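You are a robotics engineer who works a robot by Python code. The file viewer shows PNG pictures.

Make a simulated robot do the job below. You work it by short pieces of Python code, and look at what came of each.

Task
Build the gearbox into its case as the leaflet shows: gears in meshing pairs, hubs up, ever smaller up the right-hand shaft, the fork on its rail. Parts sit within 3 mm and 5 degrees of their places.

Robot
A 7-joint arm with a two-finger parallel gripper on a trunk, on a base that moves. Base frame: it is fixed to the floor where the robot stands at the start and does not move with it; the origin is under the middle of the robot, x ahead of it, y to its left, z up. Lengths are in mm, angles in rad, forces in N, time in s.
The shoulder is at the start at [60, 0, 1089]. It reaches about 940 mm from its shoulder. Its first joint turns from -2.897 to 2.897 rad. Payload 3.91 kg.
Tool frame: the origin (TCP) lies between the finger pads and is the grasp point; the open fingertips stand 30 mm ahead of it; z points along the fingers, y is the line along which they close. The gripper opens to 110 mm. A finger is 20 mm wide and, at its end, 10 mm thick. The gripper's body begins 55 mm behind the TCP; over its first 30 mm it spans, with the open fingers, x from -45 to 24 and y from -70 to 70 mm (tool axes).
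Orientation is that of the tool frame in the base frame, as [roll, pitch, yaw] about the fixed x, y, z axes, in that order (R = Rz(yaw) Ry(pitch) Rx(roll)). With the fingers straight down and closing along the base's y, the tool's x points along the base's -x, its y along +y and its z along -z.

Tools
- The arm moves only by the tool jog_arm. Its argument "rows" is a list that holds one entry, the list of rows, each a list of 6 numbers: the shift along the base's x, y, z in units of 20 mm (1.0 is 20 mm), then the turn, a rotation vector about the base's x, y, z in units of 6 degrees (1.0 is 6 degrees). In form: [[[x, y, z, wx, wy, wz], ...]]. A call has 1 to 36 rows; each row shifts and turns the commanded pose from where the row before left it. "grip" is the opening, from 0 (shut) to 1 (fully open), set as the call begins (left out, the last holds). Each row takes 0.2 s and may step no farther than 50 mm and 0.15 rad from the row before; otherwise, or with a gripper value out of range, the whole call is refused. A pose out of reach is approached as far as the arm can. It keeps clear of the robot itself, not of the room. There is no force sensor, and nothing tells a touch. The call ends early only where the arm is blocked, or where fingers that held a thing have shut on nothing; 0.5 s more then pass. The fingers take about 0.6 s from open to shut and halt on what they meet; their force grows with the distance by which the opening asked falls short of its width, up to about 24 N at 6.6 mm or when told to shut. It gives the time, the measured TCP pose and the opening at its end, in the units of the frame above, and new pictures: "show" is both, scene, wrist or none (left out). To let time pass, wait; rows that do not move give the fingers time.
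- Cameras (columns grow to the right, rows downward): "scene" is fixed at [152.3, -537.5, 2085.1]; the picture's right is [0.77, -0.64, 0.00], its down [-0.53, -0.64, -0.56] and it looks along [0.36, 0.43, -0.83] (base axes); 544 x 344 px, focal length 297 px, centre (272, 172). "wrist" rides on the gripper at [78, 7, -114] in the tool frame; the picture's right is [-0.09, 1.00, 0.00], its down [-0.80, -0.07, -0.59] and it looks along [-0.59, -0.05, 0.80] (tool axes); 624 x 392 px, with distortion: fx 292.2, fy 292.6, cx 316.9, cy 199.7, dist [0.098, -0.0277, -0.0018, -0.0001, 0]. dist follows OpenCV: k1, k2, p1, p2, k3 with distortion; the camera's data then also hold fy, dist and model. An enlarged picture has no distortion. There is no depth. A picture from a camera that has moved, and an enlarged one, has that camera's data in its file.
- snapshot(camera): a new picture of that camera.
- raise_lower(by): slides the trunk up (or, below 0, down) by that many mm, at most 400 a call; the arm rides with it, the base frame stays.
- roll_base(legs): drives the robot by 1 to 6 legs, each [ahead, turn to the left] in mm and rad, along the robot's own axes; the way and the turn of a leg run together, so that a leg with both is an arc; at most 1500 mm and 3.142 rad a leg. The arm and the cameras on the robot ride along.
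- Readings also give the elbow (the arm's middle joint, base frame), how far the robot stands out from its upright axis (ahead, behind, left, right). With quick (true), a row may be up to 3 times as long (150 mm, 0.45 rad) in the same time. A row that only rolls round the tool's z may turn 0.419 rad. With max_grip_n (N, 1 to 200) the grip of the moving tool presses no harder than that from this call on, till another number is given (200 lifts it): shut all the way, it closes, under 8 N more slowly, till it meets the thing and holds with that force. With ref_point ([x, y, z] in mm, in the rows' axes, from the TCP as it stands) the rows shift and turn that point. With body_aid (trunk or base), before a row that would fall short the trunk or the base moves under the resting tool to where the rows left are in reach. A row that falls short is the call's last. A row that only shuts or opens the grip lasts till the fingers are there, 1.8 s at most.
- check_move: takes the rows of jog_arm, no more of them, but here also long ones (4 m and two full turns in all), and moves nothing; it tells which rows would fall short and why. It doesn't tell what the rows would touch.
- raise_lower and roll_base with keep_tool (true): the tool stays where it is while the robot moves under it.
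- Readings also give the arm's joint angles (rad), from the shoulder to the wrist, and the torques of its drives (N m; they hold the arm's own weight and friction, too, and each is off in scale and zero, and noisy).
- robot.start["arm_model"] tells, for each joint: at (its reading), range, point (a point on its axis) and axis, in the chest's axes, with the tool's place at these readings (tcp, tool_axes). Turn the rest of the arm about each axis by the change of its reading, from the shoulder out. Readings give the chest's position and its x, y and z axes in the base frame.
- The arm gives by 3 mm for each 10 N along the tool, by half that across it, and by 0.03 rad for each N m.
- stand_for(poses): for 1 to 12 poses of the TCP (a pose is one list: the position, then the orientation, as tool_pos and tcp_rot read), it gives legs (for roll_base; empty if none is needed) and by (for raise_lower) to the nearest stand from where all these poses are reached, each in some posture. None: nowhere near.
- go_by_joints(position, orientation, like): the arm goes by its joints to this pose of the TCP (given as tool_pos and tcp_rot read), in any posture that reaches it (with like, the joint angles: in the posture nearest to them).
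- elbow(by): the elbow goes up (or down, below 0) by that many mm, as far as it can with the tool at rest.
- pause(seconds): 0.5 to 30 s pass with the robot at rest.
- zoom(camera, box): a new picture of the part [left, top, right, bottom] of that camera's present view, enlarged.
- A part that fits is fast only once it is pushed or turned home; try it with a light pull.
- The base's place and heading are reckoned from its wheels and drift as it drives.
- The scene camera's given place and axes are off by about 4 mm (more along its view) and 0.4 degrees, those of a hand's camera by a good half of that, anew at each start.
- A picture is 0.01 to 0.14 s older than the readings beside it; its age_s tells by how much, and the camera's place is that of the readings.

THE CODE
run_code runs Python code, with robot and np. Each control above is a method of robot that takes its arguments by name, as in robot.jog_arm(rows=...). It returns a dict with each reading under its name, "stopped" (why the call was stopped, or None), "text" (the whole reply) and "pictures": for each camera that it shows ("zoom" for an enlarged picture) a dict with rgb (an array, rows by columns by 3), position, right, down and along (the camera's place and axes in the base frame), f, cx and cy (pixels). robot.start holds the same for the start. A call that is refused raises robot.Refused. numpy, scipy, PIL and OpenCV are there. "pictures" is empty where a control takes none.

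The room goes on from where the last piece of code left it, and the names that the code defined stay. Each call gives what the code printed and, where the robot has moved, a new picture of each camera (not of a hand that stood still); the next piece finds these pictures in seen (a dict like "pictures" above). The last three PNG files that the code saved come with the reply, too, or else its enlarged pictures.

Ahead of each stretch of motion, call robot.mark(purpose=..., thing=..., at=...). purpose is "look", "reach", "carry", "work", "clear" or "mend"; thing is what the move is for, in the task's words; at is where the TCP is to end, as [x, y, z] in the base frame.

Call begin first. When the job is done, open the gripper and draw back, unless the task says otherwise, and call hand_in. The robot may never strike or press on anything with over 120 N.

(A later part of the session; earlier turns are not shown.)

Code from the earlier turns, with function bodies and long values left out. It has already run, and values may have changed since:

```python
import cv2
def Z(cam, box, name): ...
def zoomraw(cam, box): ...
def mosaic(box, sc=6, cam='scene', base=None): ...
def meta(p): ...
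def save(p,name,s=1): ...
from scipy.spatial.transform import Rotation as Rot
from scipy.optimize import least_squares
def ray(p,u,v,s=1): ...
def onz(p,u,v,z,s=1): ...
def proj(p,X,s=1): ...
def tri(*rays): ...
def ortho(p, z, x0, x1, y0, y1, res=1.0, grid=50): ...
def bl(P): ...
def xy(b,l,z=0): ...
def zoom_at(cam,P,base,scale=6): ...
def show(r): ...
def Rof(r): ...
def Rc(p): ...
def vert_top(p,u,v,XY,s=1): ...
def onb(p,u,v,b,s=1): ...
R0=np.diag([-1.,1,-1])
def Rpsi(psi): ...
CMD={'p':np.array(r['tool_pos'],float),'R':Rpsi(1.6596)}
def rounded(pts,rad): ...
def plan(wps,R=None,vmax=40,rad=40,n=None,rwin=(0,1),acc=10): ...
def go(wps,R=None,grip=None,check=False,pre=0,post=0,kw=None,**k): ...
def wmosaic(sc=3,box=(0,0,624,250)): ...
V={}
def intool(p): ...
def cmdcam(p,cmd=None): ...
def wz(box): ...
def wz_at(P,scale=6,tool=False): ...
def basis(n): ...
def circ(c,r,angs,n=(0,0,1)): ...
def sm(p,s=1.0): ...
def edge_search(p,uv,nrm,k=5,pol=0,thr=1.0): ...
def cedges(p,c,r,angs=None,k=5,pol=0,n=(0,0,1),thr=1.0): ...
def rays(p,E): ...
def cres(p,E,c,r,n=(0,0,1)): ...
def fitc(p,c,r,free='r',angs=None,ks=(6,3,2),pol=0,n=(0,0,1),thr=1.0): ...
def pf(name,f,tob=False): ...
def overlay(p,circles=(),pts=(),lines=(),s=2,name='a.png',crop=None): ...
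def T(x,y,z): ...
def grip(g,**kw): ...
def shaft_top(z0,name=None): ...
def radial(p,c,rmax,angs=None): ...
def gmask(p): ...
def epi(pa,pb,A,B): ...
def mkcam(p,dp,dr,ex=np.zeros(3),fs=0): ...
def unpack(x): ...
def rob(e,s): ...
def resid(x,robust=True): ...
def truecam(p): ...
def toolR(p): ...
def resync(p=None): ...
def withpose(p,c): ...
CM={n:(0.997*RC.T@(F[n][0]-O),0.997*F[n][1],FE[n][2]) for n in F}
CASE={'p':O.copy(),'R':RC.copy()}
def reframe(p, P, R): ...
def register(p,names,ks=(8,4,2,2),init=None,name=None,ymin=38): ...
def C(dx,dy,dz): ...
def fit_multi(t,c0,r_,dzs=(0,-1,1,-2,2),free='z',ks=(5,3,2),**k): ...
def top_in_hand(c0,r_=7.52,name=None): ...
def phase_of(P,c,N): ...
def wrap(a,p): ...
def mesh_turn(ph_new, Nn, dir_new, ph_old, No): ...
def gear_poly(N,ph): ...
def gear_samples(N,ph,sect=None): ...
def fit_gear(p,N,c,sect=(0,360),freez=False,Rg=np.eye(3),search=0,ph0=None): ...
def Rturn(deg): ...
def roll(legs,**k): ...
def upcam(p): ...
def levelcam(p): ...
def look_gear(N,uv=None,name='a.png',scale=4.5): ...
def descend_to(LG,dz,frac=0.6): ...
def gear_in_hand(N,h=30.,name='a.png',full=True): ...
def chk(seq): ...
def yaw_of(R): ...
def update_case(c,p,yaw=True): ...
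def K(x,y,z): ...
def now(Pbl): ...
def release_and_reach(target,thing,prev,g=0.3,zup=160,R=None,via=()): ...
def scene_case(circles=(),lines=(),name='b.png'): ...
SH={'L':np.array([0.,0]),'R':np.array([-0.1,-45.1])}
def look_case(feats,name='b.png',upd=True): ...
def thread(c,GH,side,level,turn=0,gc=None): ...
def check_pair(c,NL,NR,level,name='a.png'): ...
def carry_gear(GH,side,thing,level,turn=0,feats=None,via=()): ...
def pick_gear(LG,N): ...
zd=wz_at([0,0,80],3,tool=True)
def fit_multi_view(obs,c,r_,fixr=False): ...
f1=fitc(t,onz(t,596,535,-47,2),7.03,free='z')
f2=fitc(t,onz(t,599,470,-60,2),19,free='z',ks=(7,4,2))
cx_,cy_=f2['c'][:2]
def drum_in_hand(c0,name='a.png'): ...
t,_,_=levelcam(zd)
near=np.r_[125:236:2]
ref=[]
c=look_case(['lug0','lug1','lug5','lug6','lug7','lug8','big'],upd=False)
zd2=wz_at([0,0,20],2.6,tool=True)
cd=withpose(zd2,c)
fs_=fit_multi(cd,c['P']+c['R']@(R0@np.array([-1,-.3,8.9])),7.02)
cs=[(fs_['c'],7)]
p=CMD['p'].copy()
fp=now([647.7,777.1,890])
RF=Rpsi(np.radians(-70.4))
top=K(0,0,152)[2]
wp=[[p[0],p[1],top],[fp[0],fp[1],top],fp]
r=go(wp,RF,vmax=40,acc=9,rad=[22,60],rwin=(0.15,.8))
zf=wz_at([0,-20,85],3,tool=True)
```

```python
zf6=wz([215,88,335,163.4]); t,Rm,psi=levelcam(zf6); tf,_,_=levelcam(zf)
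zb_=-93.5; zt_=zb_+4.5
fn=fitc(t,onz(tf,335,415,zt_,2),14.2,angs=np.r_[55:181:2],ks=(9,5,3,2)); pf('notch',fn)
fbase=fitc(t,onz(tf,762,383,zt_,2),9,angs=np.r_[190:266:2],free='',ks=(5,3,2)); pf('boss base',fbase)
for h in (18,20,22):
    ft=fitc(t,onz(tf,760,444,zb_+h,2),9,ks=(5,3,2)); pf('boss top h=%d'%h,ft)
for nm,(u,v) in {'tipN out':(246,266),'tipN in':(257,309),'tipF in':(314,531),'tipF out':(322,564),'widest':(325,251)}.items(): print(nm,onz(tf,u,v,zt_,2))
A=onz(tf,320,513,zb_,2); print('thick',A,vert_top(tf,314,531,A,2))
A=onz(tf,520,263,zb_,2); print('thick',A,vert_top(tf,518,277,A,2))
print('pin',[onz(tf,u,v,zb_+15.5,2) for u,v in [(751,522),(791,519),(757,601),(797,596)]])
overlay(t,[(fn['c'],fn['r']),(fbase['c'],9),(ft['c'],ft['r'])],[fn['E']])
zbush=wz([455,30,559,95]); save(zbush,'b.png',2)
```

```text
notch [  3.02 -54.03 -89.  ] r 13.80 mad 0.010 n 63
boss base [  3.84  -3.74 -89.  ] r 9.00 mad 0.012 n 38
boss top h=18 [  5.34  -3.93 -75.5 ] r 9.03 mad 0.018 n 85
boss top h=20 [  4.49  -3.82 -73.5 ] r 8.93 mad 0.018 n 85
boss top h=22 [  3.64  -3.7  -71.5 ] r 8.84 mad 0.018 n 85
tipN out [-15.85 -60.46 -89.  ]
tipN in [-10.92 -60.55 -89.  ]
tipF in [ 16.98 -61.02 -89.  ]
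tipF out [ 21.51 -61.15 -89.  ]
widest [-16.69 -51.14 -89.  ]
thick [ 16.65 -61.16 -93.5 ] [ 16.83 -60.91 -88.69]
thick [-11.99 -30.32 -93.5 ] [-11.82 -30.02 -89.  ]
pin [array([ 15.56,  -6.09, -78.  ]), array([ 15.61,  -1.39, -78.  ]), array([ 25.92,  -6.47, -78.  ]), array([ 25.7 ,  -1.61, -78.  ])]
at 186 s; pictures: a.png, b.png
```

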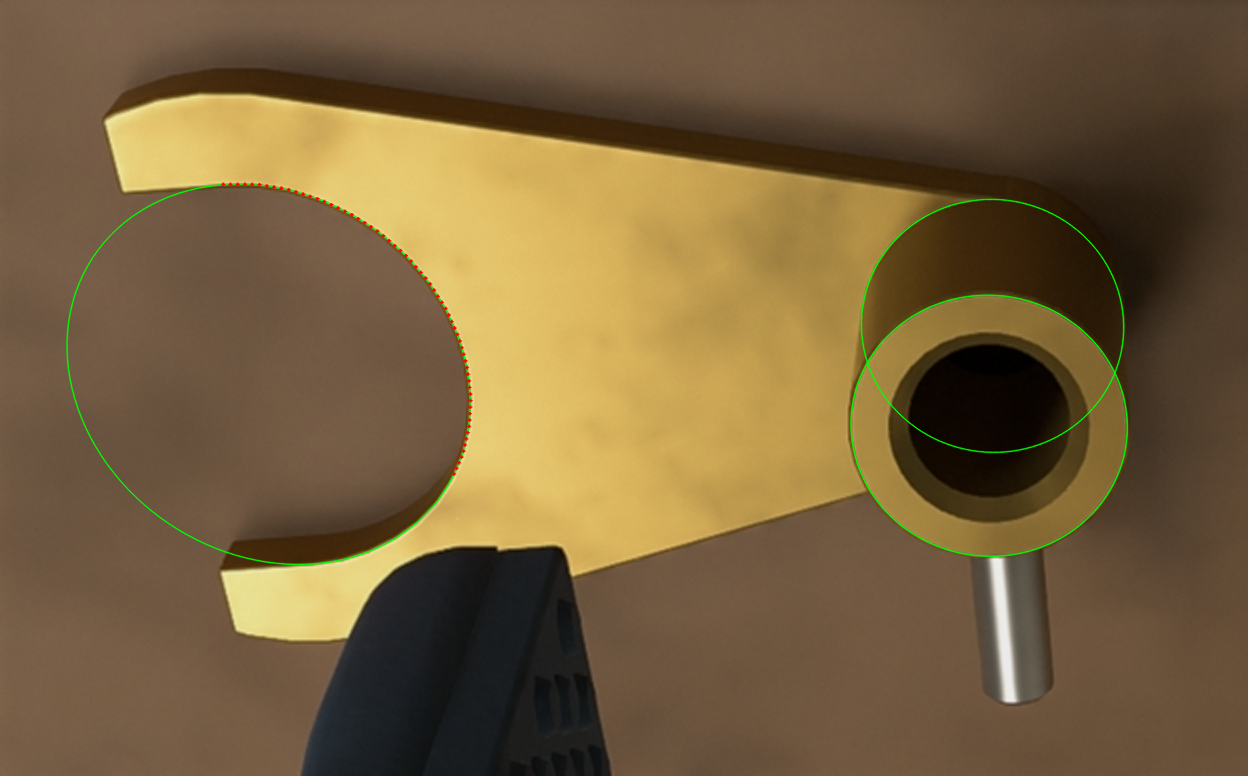

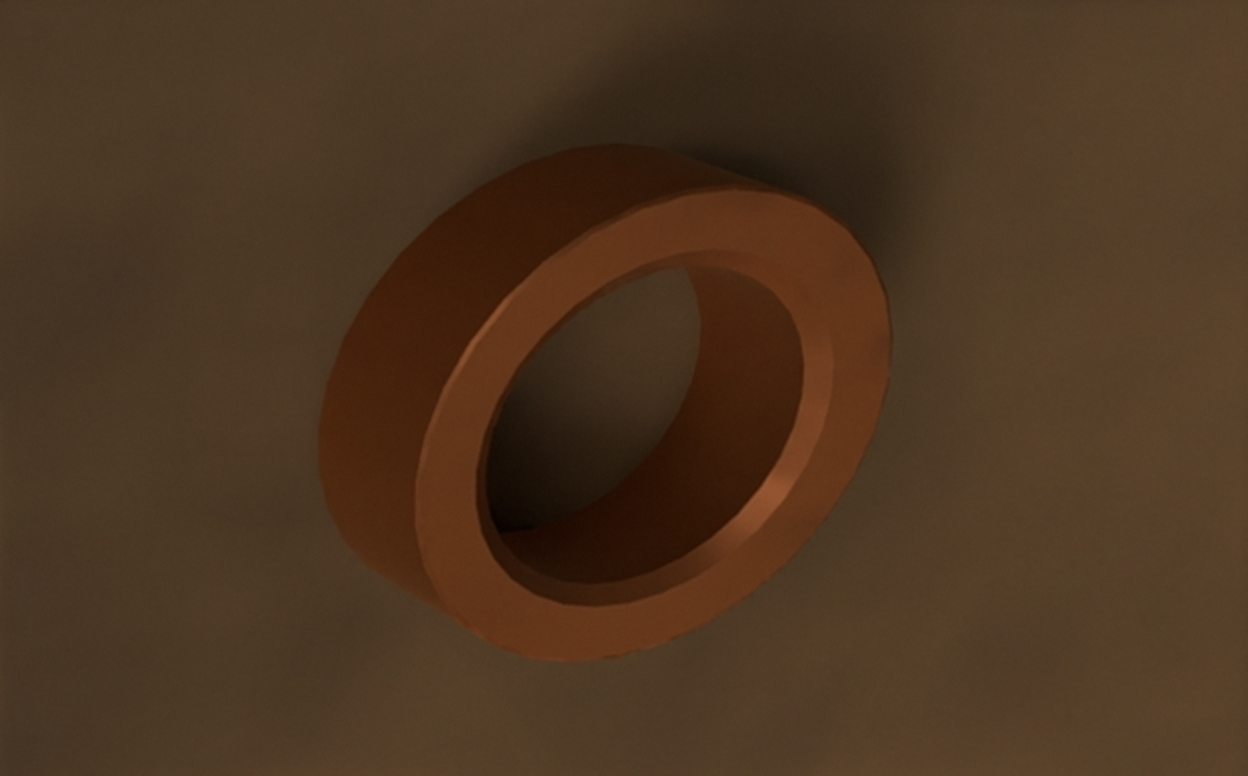

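```python
tb=truecam(zbush); fbu=fitc(tb,onz(tb,655,425,809.5,2),11.5,ks=(12,6,3,2)); pf('bush',fbu,True)
r=descend_to(dict(hub=dict(c=np.array([3.6,-3.7,0])),psi=psi,Rm=Rm),55.2)
r=grip(0)
zf=wz_at([0,-20,30],2.8,tool=True); save(zf,'a.png',2)
```

```text
bush [759.34 823.62 809.5 ] r 11.37 mad 0.026 n 89
t 187.8 stop None pos [530.7 859.5 836.8] bl [644.75 777.61 836.8 ] rot [3.138, -0.003, 1.917] w 45.9
  q [0.363, 0.904, -0.508, 1.756, 0.674, 0.66, 1.691] tau [-0.21, -27.12, -4.12, -5.29, 0.2, -0.06, 0.13] base [251.1, 362.2, 1.72] chest [250.5, 362.8, 1089.1]
  rows 6 meas-cmd [0.51 0.87 2.  ] rot err mrad [ 5.24 -2.95  4.11]
t 188.3 stop None pos [530.9 859.7 837.3] bl [644.97 777.78 837.3 ] rot [3.14, -0.003, 1.916] w 17.1
  q [0.363, 0.902, -0.508, 1.754, 0.674, 0.661, 1.693] tau [-1.27, -27.33, -4.65, -4.76, 0.13, 0.32, 0.17] base [251.1, 362.2, 1.72] chest [250.6, 362.8, 1089.1]
  meas-cmd [0.71 1.07 2.5 ] rot err mrad [ 4.57 -1.07  3.12]
at 188 s; pictures: scene, wrist, a.png
```

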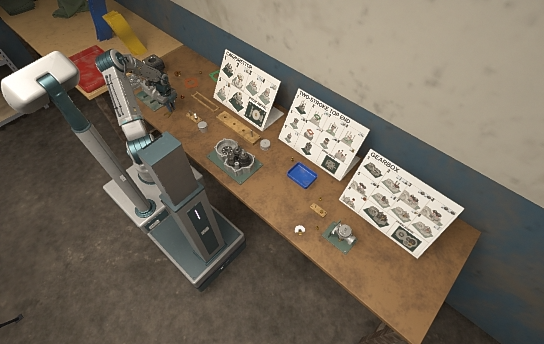

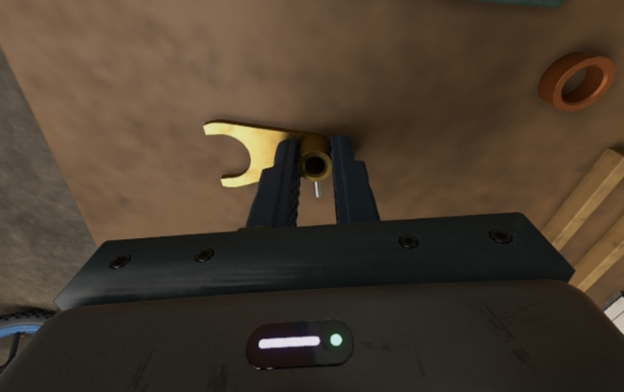

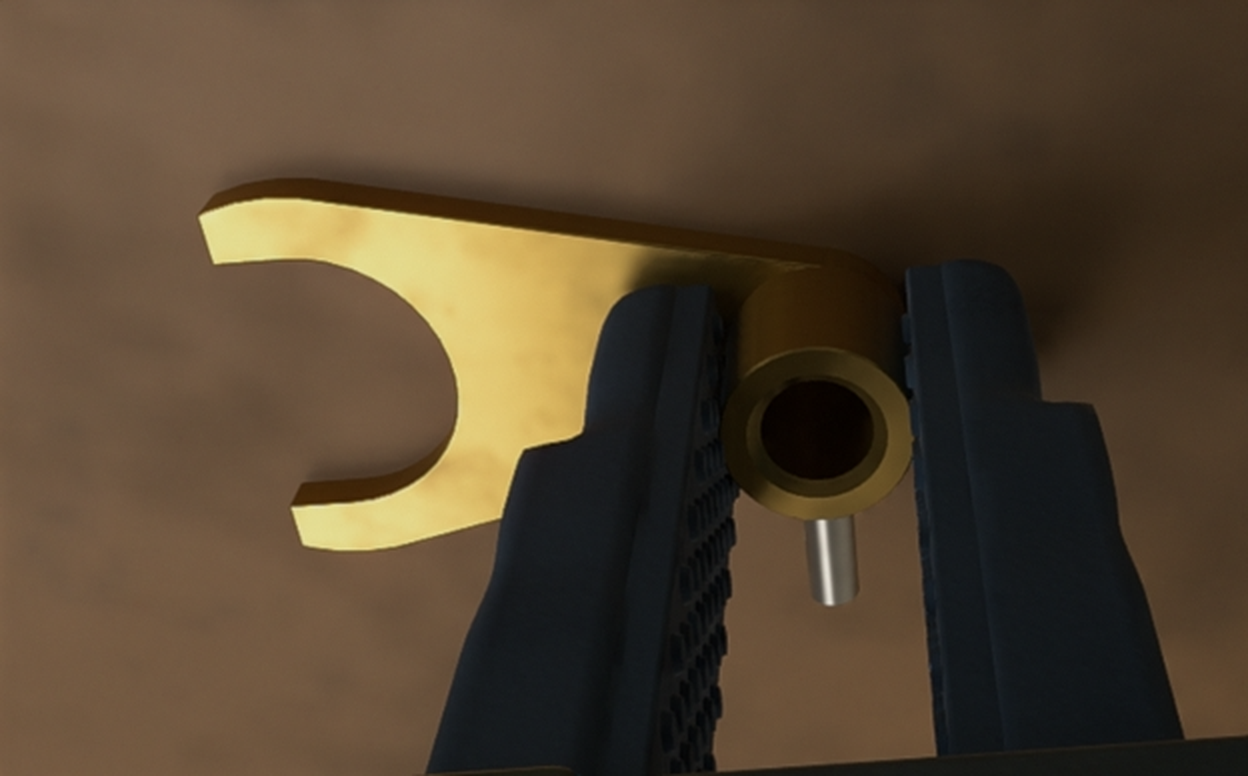

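```python
t,_,_=levelcam(zf6)
fch=fitc(t,[3.84,-3.74,-72],6.3,pol=1); pf('chamfer',fch); fout=fitc(t,fch['c'],8.85,ks=(2,2)); pf('outer',fout); fbo=fitc(t,fch['c']-[0,0,1.1],5.2,pol=1,ks=(3,2)); pf('bore',fbo)
B0=np.array([3.84,-3.74,-89.]); ax=(fn['c']-B0); th0=np.arctan2(ax[1],ax[0]); Rf=Rot.from_rotvec([0,0,th0]).as_matrix(); SCL=50/np.linalg.norm(ax)
def line_fit(p,a,b,z):
    uv=np.linspace(a,b,30)/2; d=uv[-1]-uv[0]; n=np.array([d[1],-d[0]])/np.linalg.norm(d)
    E=edge_search(p,uv,np.tile(n,(30,1)),2.5); P=np.array([Rf.T@(onz(p,u,v,z)-B0) for u,v in E])*SCL
    return np.polyfit(P[:,0],P[:,1],1)
ln=line_fit(t,(300,100),(880,183),-89); lf=line_fit(t,(590,572),(850,497),-89); print(ln,lf)
def seg(a,b,n): 
    P=np.linspace(a,b,n); d=np.array(b,float)-a; return P,np.tile(d/np.linalg.norm(d),(n,1))
def arc(c,r_,a0,a1,n):
    a=np.radians(np.linspace(a0,a1,n)); return np.array(c)+r_*np.c_[np.cos(a),np.sin(a),0*a],np.c_[-np.sin(a),np.cos(a),0*a]
HB=17*SCL; RN=fn['r']*SCL
FM={'notch':arc([50,0,0],RN,150,268,40),'notchfar':arc([50,0,0],RN,92,148,20),'near':seg([20,np.polyval(ln,20),0],[45,np.polyval(ln,45),0],30),
    'near0':seg([4,np.polyval(ln,4),0],[20,np.polyval(ln,20),0],20),
    'far':seg([36,np.polyval(lf,36),0],[45,np.polyval(lf,45),0],15),'cham':arc([0,0,HB],fch['r']*SCL,0,354,60),'out':arc([0,0,HB],fout['r']*SCL,-140,-40,25),'out2':arc([0,0,HB],fout['r']*SCL,50,130,20)}
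def fit_model(p,M,keys,P0,Rm0,ks=(5,3,2),tilt=2.,name=None,zs=30):
    S=np.vstack([M[k][0] for k in keys]); D=np.vstack([M[k][1] for k in keys]); x=np.zeros(6)
    def pose(x): return P0+x[:3],Rot.from_rotvec(x[3:]/1000).as_matrix()@Rm0
    def geo(x):
        P,R=pose(x); uv=proj(p,P+S@R.T); tg=proj(p,P+(S+.1*D)@R.T)-uv; nr=np.c_[tg[:,1],-tg[:,0]]; return uv,nr/np.linalg.norm(nr,axis=1)[:,None]
    for k in ks:
        uv,nr=geo(x); Es=[edge_search(p,uv[i:i+1],nr[i:i+1],k,0,0.8) for i in range(len(uv))]; ok=np.array([len(e)>0 for e in Es]); E=np.vstack(Es)
        def res(x):
            uv,nr=geo(x); return np.r_[rob(((E-uv[ok])*nr[ok]).sum(1),max(.4,k/5))/.6,x/[30,30,zs,tilt,tilt,200]]
        s=least_squares(res,x); x=s.x
    P,R=pose(x); uv,nr=geo(x); e=((E-uv[ok])*nr[ok]).sum(1)
    print('fork boss',P,'notch',P+R@[50,0,0],'yaw %.2f'%np.degrees(np.arctan2(R[1,0],R[0,0])),'x',x,'mad %.2f n %d/%d'%(np.median(np.abs(e)),ok.sum(),len(ok)))
    if name: overlay(p,[],[E],[P+M[k][0]@R.T for k in M],name=name)
    return P,R
t,Rm,psi=levelcam(zf)
Pb=onz(t,817,430,-18,2); Pn=onz(t,335,385,-35,2); print(Pb,Pn)
KEYS=['notch','notchfar','near','far','cham','out','out2']
Pl,Rl=fit_model(t,FM,KEYS,Pb-[0,0,HB],Rot.from_rotvec([0,0,np.radians(-90.9)]).as_matrix(),ks=(8,5,3,2),tilt=1.,name='a.png')
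Pl2,Rl2=fit_model(t,FM,KEYS,Pl,Rl,tilt=30.)
Pu,Ru=fit_model(upcam(zf),FM,KEYS,Pl,Rl,tilt=30.)
```

```text
chamfer [  3.87  -3.73 -72.  ] r 6.44 mad 0.008 n 90
outer [  3.86  -3.73 -72.  ] r 8.86 mad 0.018 n 85
bore [  3.83  -3.74 -73.1 ] r 5.20 mad 0.005 n 90
[-0.22 -8.9 ] [0.23 8.89]
[ -0.01  -0.19 -18.  ] [ -0.05 -49.3  -35.  ]
fork boss [ -0.2   -0.15 -33.13] notch [ -0.97 -50.15 -33.13] yaw -90.88 x [-0.19  0.04  1.77  0.01  0.18  0.29] mad 0.14 n 201/210
fork boss [ -0.29  -0.13 -33.04] notch [ -1.   -50.13 -33.08] yaw -90.81 x [-0.09  0.02  0.1   0.97  2.26  1.24] mad 0.13 n 201/210
fork boss [ -0.2   -0.17 -33.03] notch [ -0.9  -50.17 -33.02] yaw -90.81 x [ 0.   -0.02  0.1  -0.35 -0.57  1.27] mad 0.13 n 201/210
at 188 s; pictures: a.png
```

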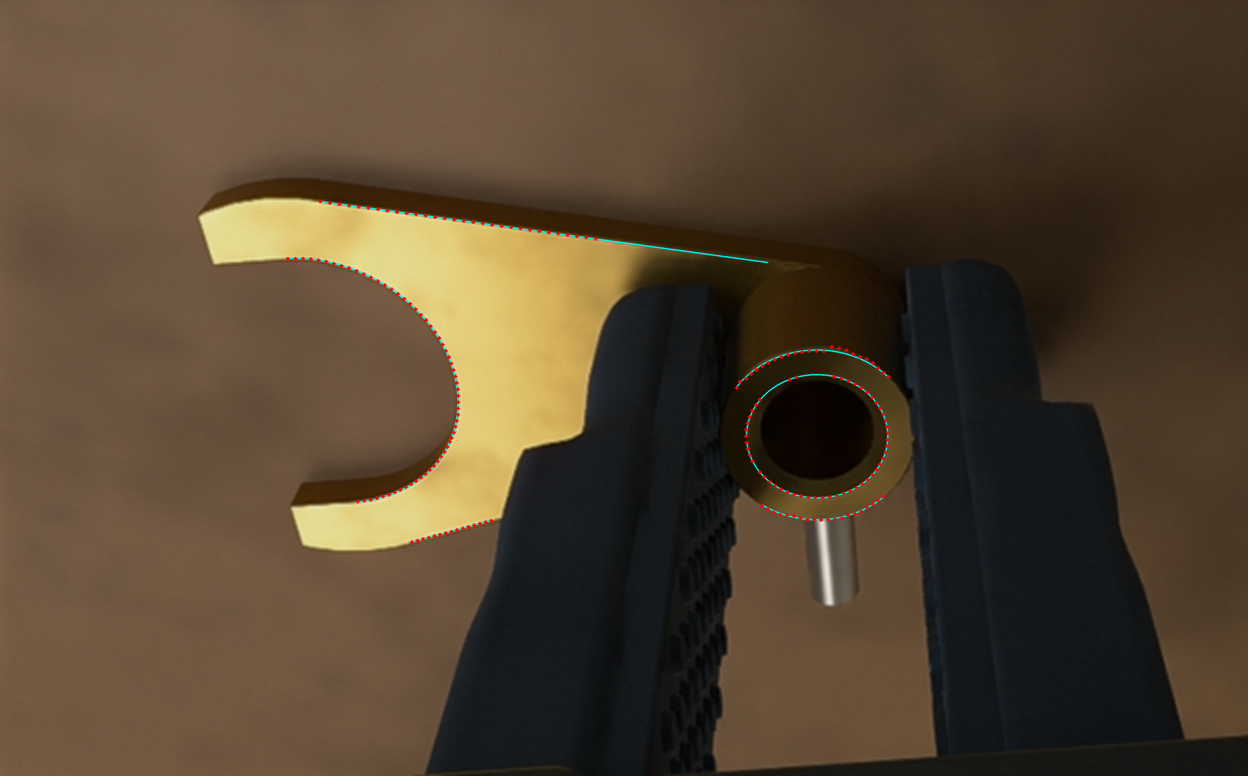

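```python
robot.mark(purpose='carry',thing='fork',at=K(-50,-45,83.3).tolist())
p=CMD['p'].copy(); top=K(0,0,150)[2]; RFc=Rpsi(CASE['a']+np.radians(91.0))
wp=[[p[0],p[1],top],K(-82,-46.5,150),K(-82,-46.5,122)]; kw_=dict(vmax=38,acc=7,rad=[70,26],rwin=(0.07,.95))
go(wp,RFc,check=True,**kw_)
rows,_,_=plan(wp,RFc,**kw_); print(rows[:,5].sum()*6)
assert 'every row' in robot.check_move(rows=[rows.tolist()])['text'] and rows[:,5].sum()>0
r=go(wp,RFc,grip=0,**kw_)
if r['stopped']: resync()
V['wF']=wmosaic(); save(V['wF'],'a.png')
scene_case(name='c.png')
```

```text
31 every row is in reach
169.82416259142025
t 194.9 stop None pos [548.  236.5 953.5] bl [575.5  158.23 953.5 ] rot [-3.137, -0.003, -1.411] w 16.8
  q [1.824, 0.332, -0.501, 2.316, 0.305, 0.55, -2.573] tau [-0.66, -15.83, -0.91, -4.94, 0.17, -0.08, 0.15] base [251.1, 362.2, 1.72] chest [250.7, 362.7, 1089.1]
  rows 31 meas-cmd [1.75 0.86 0.98] rot err mrad [-2.22 -5.02 -4.68]
at 195 s; pictures: scene, wrist, a.png, c.png
```

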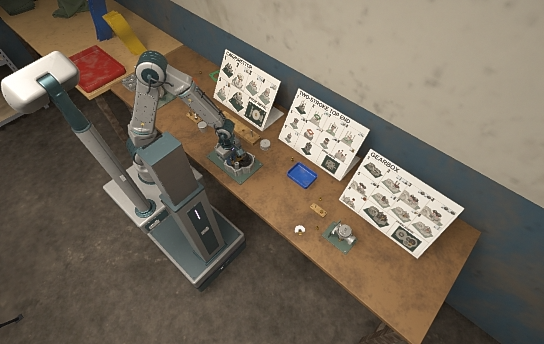

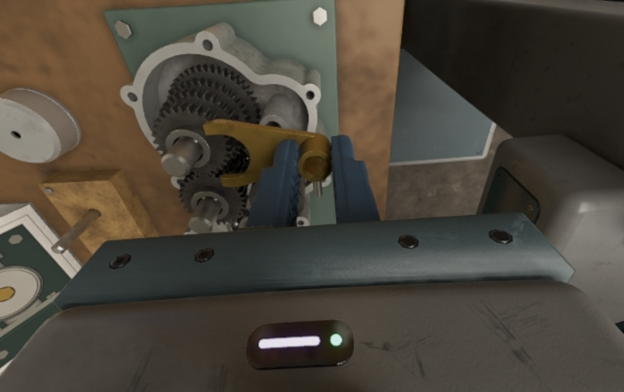

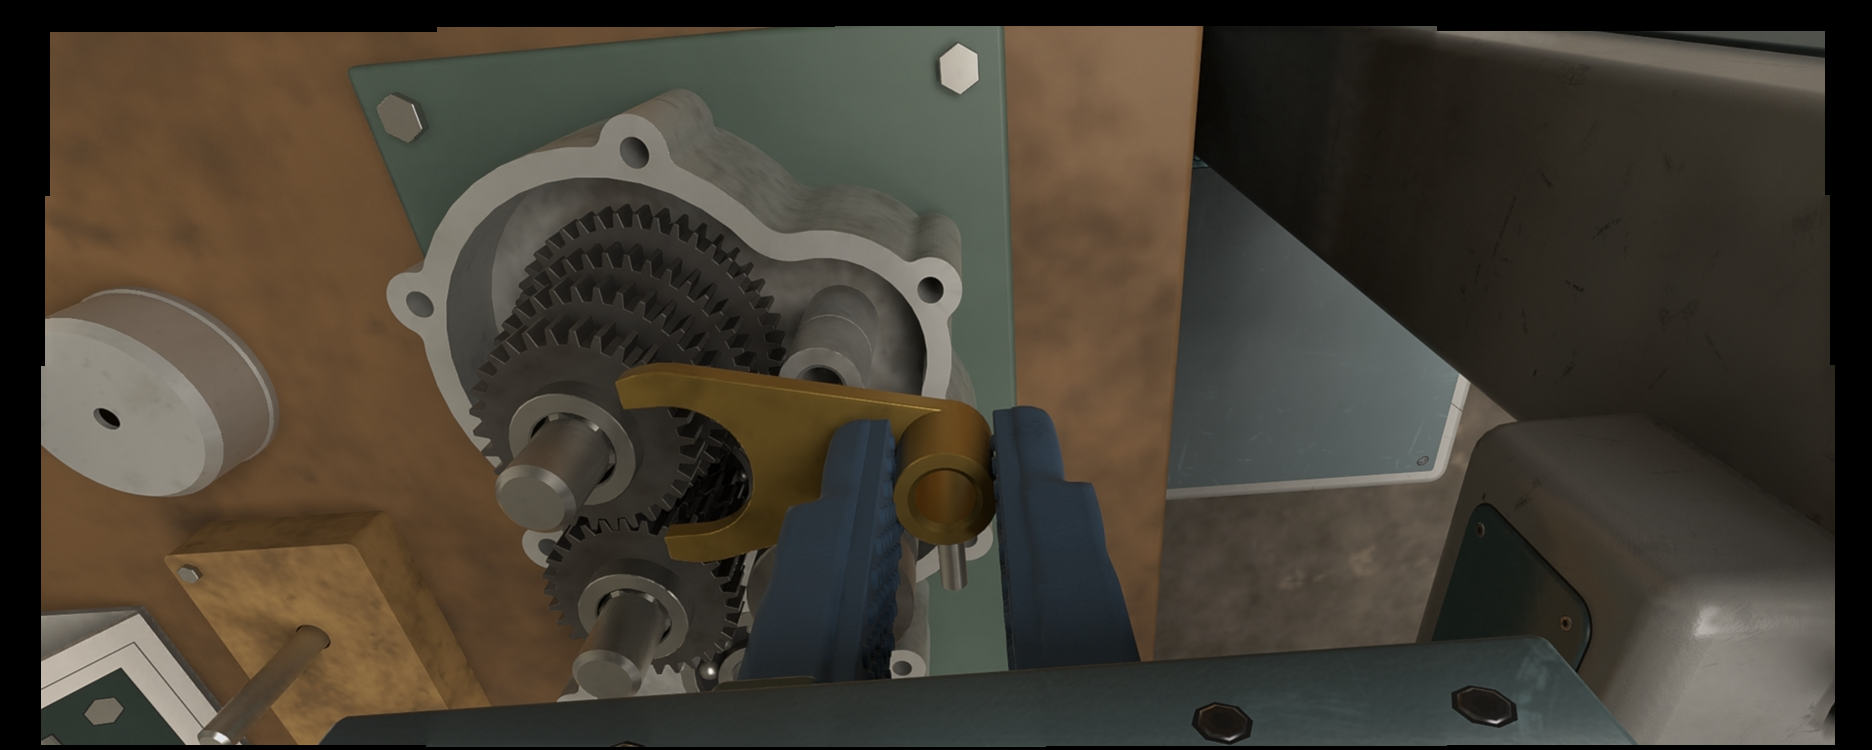

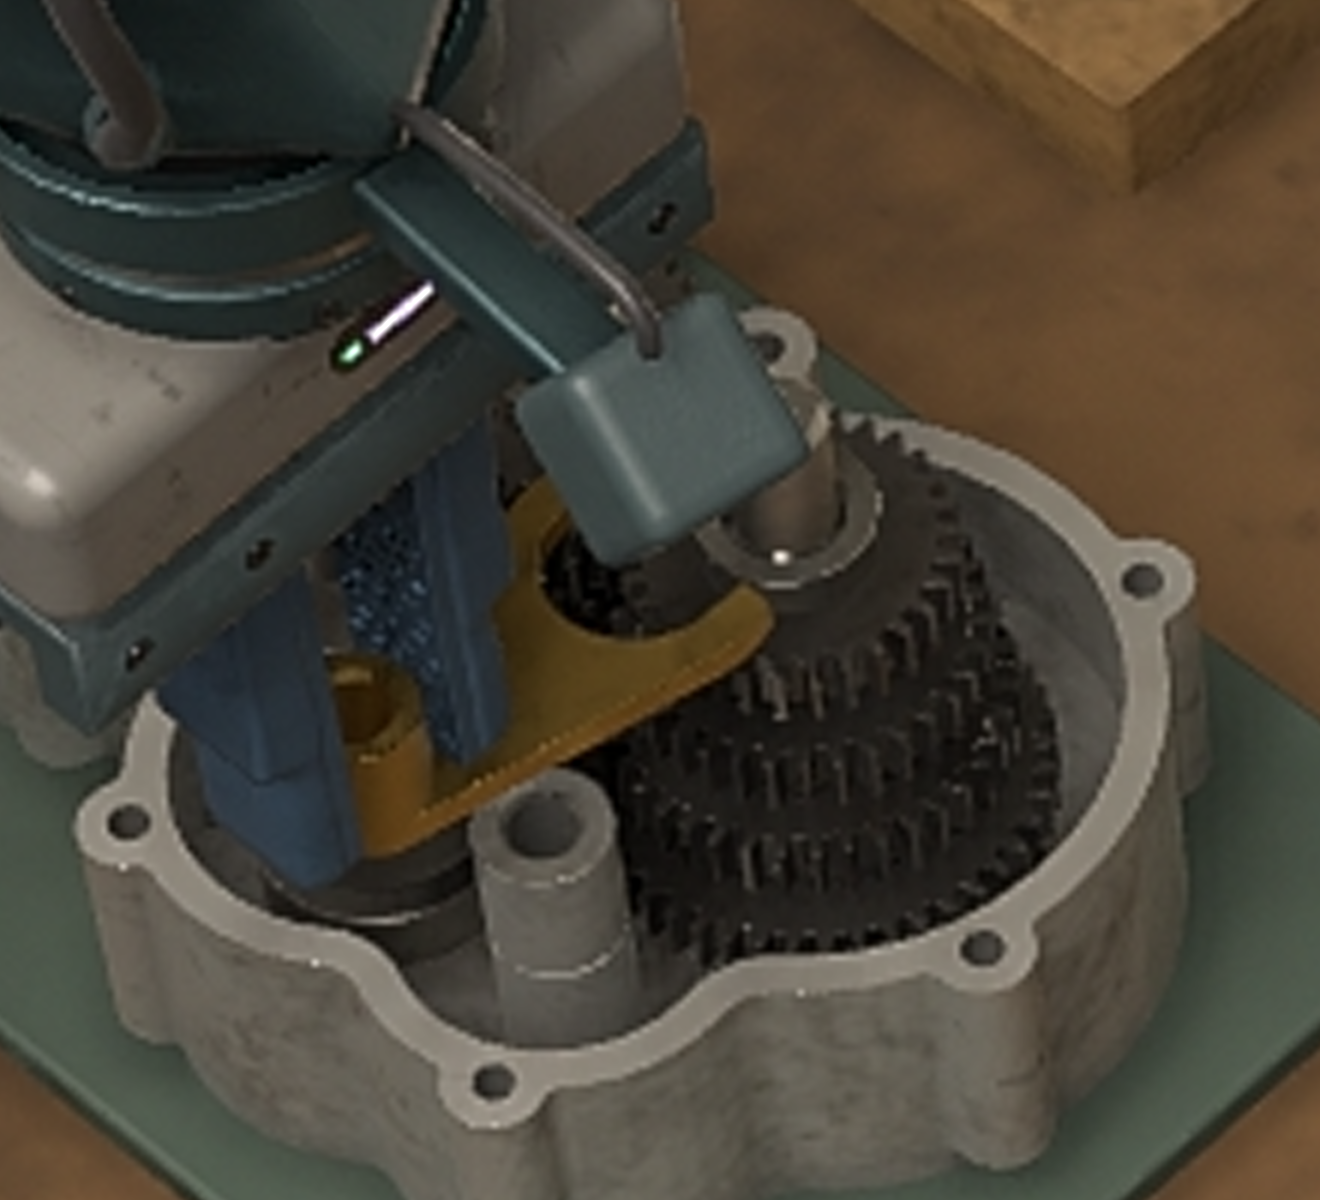

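```python
c=register(V['wF'],['lug4','lug5','lug6','lug8'],init={'lug4':(419,304),'lug5':(634,152),'lug6':(930,289),'lug8':(902,667)},ks=(3,2,2))
update_case(c,V['wF'],yaw=False)
for s_ in SH.values(): pf('top',fitc(c,[s_[0],s_[1],91.1],5.95,pol=0,ks=(3,2))); pf('hub',fitc(c,[s_[0],s_[1],68.8],12.9,free='',pol=-1,ks=(3,2)))
pf('post',fitc(c,CM['post'][0],9.9,free='',pol=-1,angs=np.r_[200:340:3],ks=(3,2)))
def fork_in_case(c,name='a.png',keys=None):
    z=wz_at([0,-22,30],2.6,tool=True); P,R=fit_model(upcam(z),FM,keys or KEYS,Pu,Ru,tilt=30.,name=name,ks=(3,2,2))
    H=c['R']@R0; Pc=c['P']+H@P; Rc_=H@R
    print('IN CASE boss(blade top)',Pc,'notch',Pc+Rc_@[50,0,0],'tips',Pc+Rc_@[57,16,0],Pc+Rc_@[57,-16,0],'rotvec mrad',1000*Rot.from_matrix(Rc_).as_rotvec())
    return Pc,Rc_,z
Pc,Rc_,_=fork_in_case(c)
```

```text
reg [ 0.1  -0.73  0.73 -1.46 -0.24 -0.66] {'lug4': (72, 0.12), 'lug5': (72, 0.1), 'lug6': (72, 0.05), 'lug8': (72, 0.11)}
  TCP in case [-79.78 -48.46 122.87] tilt/yaw mrad [  -6.19   -0.54 1584.85]
case now [653.04 206.72 829.65] 0.14703000341235567
top [ 0.19  0.11 91.1 ] r 5.89 mad 0.032 n 64
hub [ 0.12 -0.31 68.8 ] r 12.90 mad 0.105 n 53
top [  0.21 -44.82  91.1 ] r 6.00 mad 0.048 n 66
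hub [  0.23 -44.92  68.8 ] r 12.90 mad 0.088 n 70
post [-50.09 -45.21  45.69] r 9.90 mad 0.023 n 47
fork boss [  0.52  -0.46 -33.76] notch [ -0.5  -50.44 -33.1 ] yaw -91.16 x [  0.72  -0.28  -0.72 -12.93 -11.78  -6.08] mad 0.21 n 184/210
IN CASE boss(blade top) [-79.18 -48.06  89.12] notch [-29.19 -48.37  89.99] tips [-22.1  -32.41  90.25] [-22.29 -64.41  89.97] rotvec mrad [  8.82 -17.41  -6.11]
at 195 s; pictures: a.png
```

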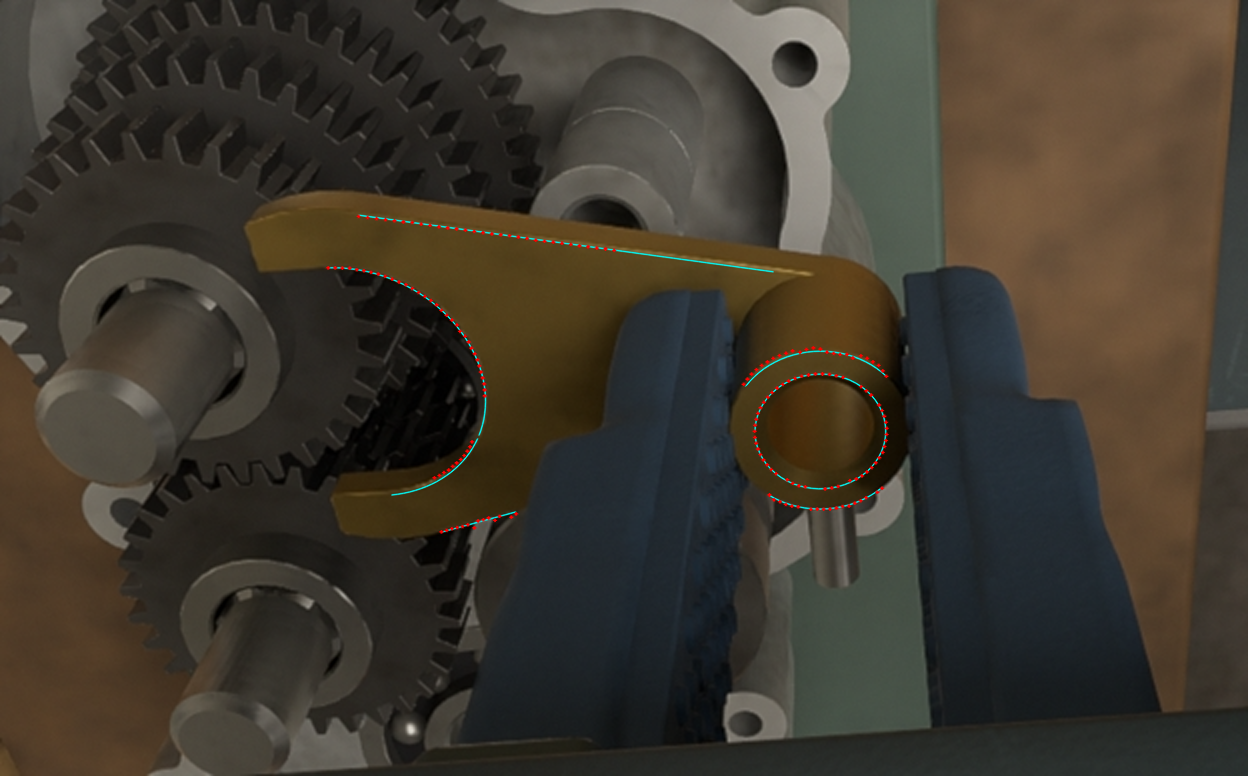

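```python
def rewarp(src,dst):
    s=dst['f']/src['f']; M=np.array([[s,0,dst['cx']-.5-s*(src['cx']-.5)],[0,s,dst['cy']-.5-s*(src['cy']-.5)]])
    return cv2.warpAffine(src['rgb'],M,dst['rgb'].shape[1::-1],flags=cv2.INTER_CUBIC)
def cmp_edges(ref_,cur,name,lo=12,hi=30):
    big=dict(cur); big.update(rgb=cv2.resize(cur['rgb'],None,fx=2.5,fy=2.5,interpolation=cv2.INTER_CUBIC),f=cur['f']*2.5,cx=cur['cx']*2.5,cy=cur['cy']*2.5)
    a=rewarp(ref_,big); e=cv2.Canny(cv2.GaussianBlur(a,(0,0),2),lo,hi); im=np.clip(big['rgb']*1.5,0,255).astype(np.uint8); im[e>0]=(0,255,255); save(im,name)
cmp_edges(zf,wz_at([0,-43,34],5,tool=True),'a.png'); cmp_edges(zf,wz_at([3,0,20],5,tool=True),'b.png',8,20)
```

```text
at 195 s; pictures: a.png, b.png
```

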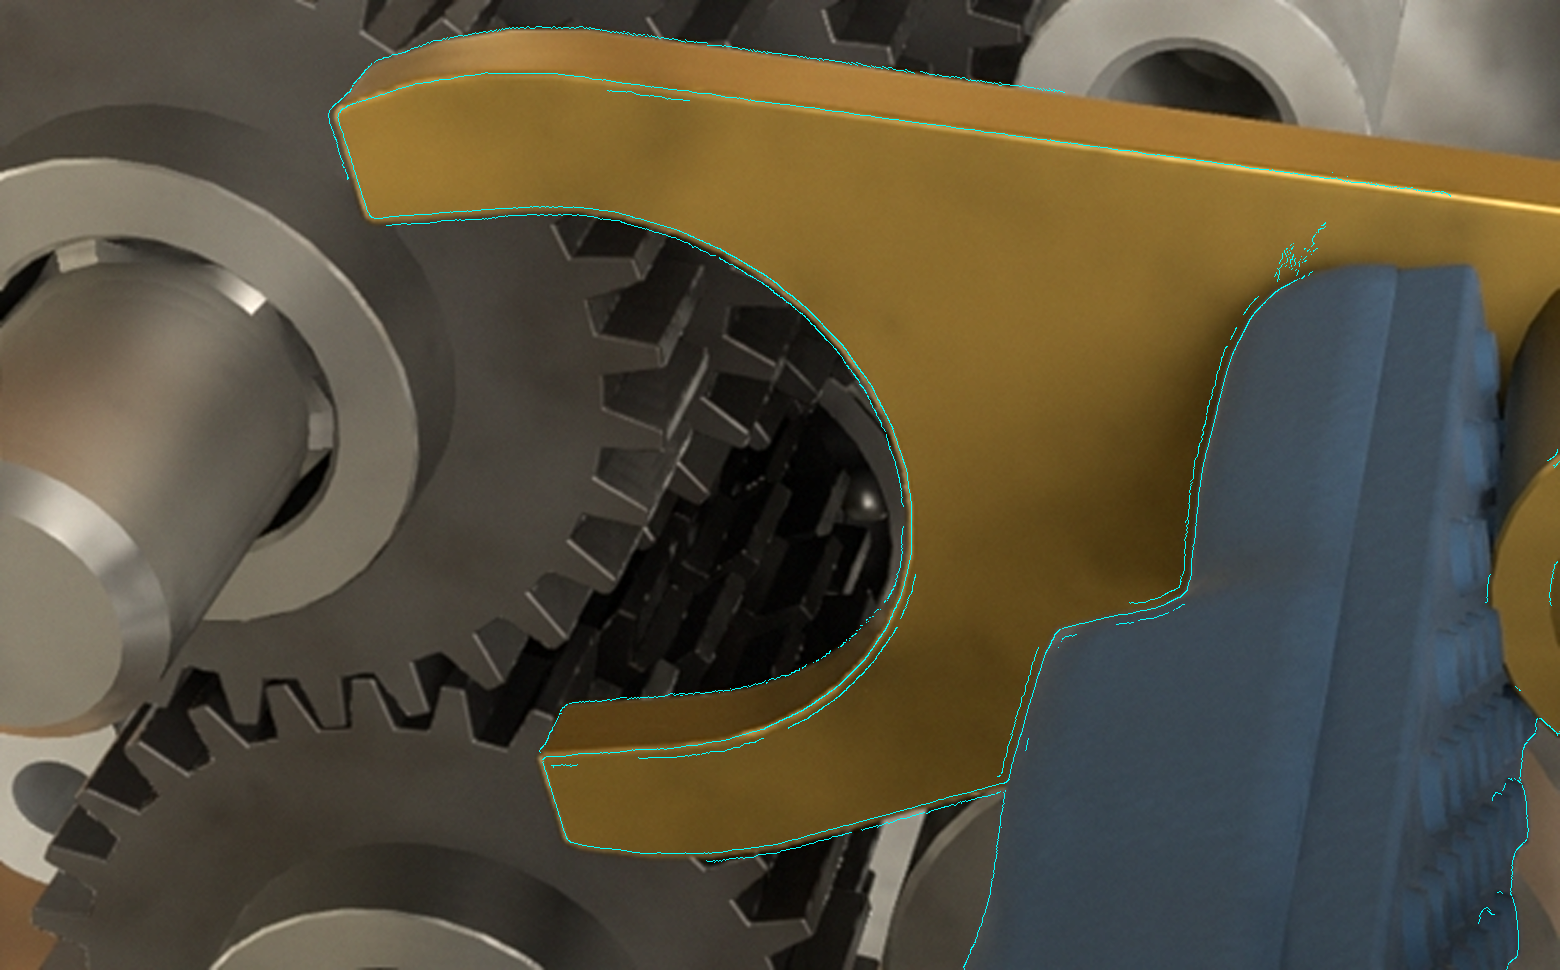

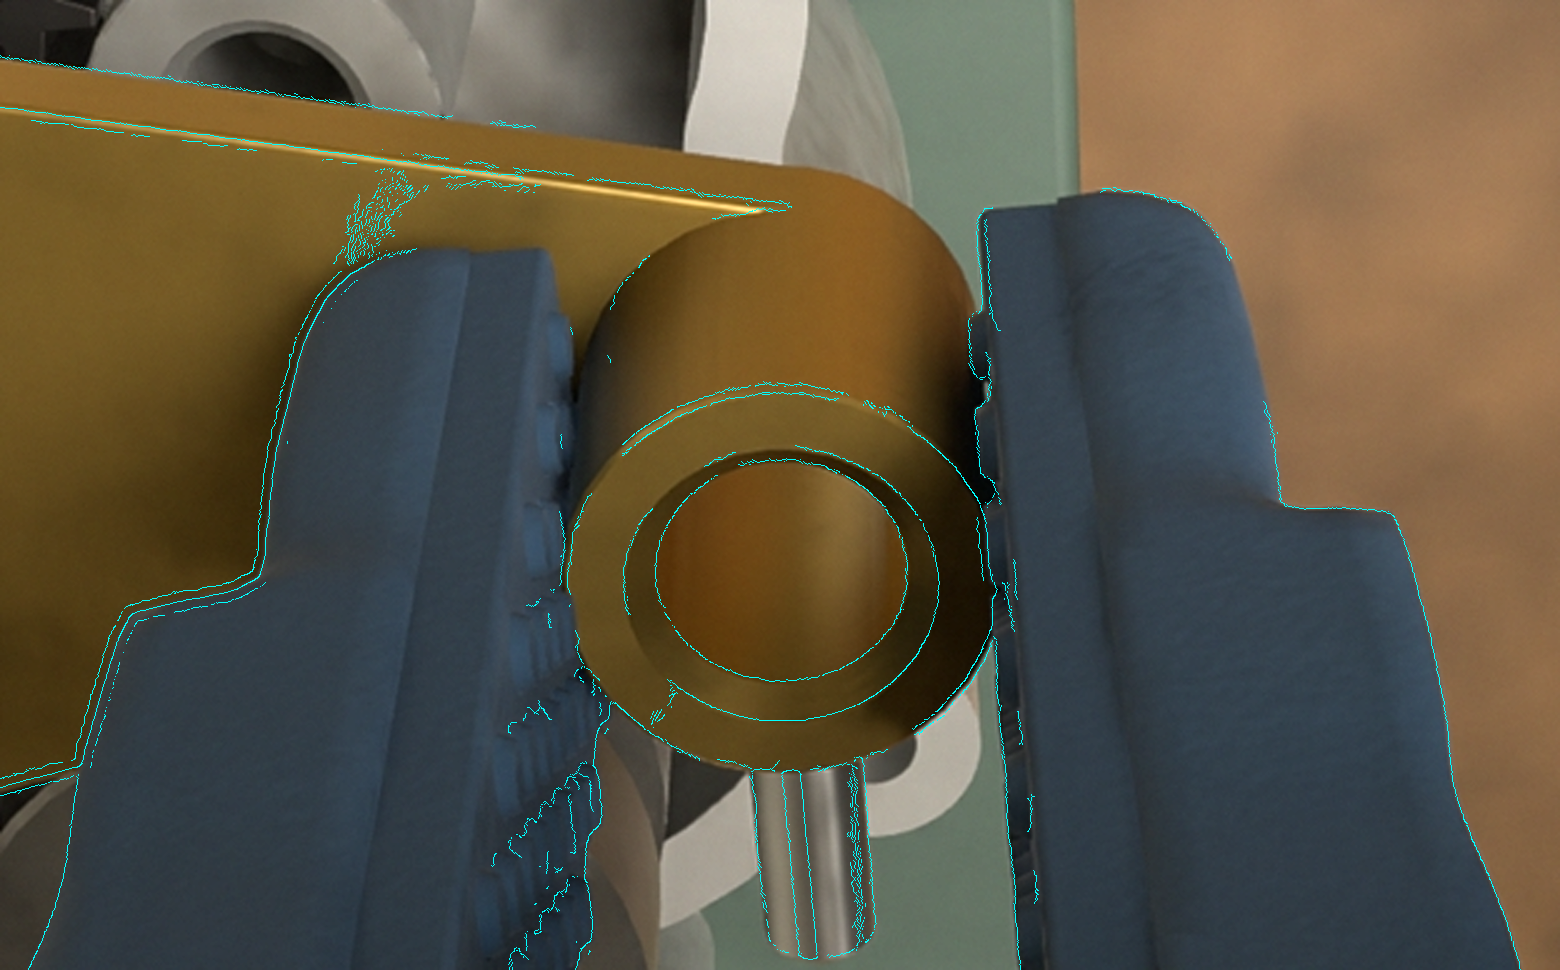

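```python
def fork_pose(c):
    H=c['R']@R0; Pc=c['P']+H@Pu; Rc_=H@Ru; rv=Rot.from_matrix(Rc_).as_rotvec()
    print('fork: boss bottom',Pc-[0,0,4.5],'notch',Pc+Rc_@[50,0,-4.5],'tips',Pc+Rc_@[57,16,-4.5],Pc+Rc_@[57,-16,-4.5],'rot mrad',1000*rv); return Pc-[0,0,4.5],rv
Pb,rv=fork_pose(c)
d=np.array([-82,-46.0,46.2])-Pb
Rn=Rot.from_rotvec(-CASE['R']@(rv*[.7,.7,1])).as_matrix()@CMD['R']
r=go([C(d[0],d[1],-7),C(*d)],Rn,grip=0,vmax=8,acc=3,rad=3,rwin=(0,.3))
if r['stopped']: resync()
c=look_case(['lug4','lug5','lug6'],upd=False)
Pb,rv=fork_pose(c)
pf('top',fitc(c,[0,-45,91.1],5.95,pol=0,ks=(3,2)))
cmp_edges(zf,wz_at([0,-43,34],4,tool=True),'a.png'); scene_case(name='c.png')
```

```text
fork: boss bottom [-79.46 -48.77  85.34] notch [-29.44 -48.79  85.57] tips [-22.44 -32.79  85.55] [-22.44 -64.79  85.65] rot mrad [-3.16 -4.63 -0.08]
t 196.8 stop None pos [543.7 238.7 914.6] bl [571.55 161.01 914.6 ] rot [3.14, 0.003, -1.408] w 16.8
  q [1.902, 0.422, -0.415, 2.342, 0.401, 0.443, -2.662] tau [0.17, -17.12, -0.92, -3.68, 0.16, 0.01, 0.13] base [251.1, 362.2, 1.72] chest [250.6, 362.8, 1089.2]
  rows 8 meas-cmd [0.37 0.68 1.22] rot err mrad [ 0.99 -1.47 -1.77]
reg [-1.24 -0.49 -0.29 -0.52  0.54  0.44] {'lug4': (72, 0.1), 'lug5': (72, 0.11), 'lug6': (72, 0.07)}
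  TCP in case [-82.98 -45.33  84.07] tilt/yaw mrad [   3.43   -0.9  1585.85]
fork: boss bottom [-82.86 -45.44  46.54] notch [-32.87 -45.38  46.47] tips [-25.88 -29.37  46.52] [-25.85 -61.37  46.41] rot mrad [3.14 1.3  0.91]
top [  0.21 -44.88  91.1 ] r 5.92 mad 0.016 n 74
at 197 s; pictures: scene, wrist, b.png, a.png, c.png
```

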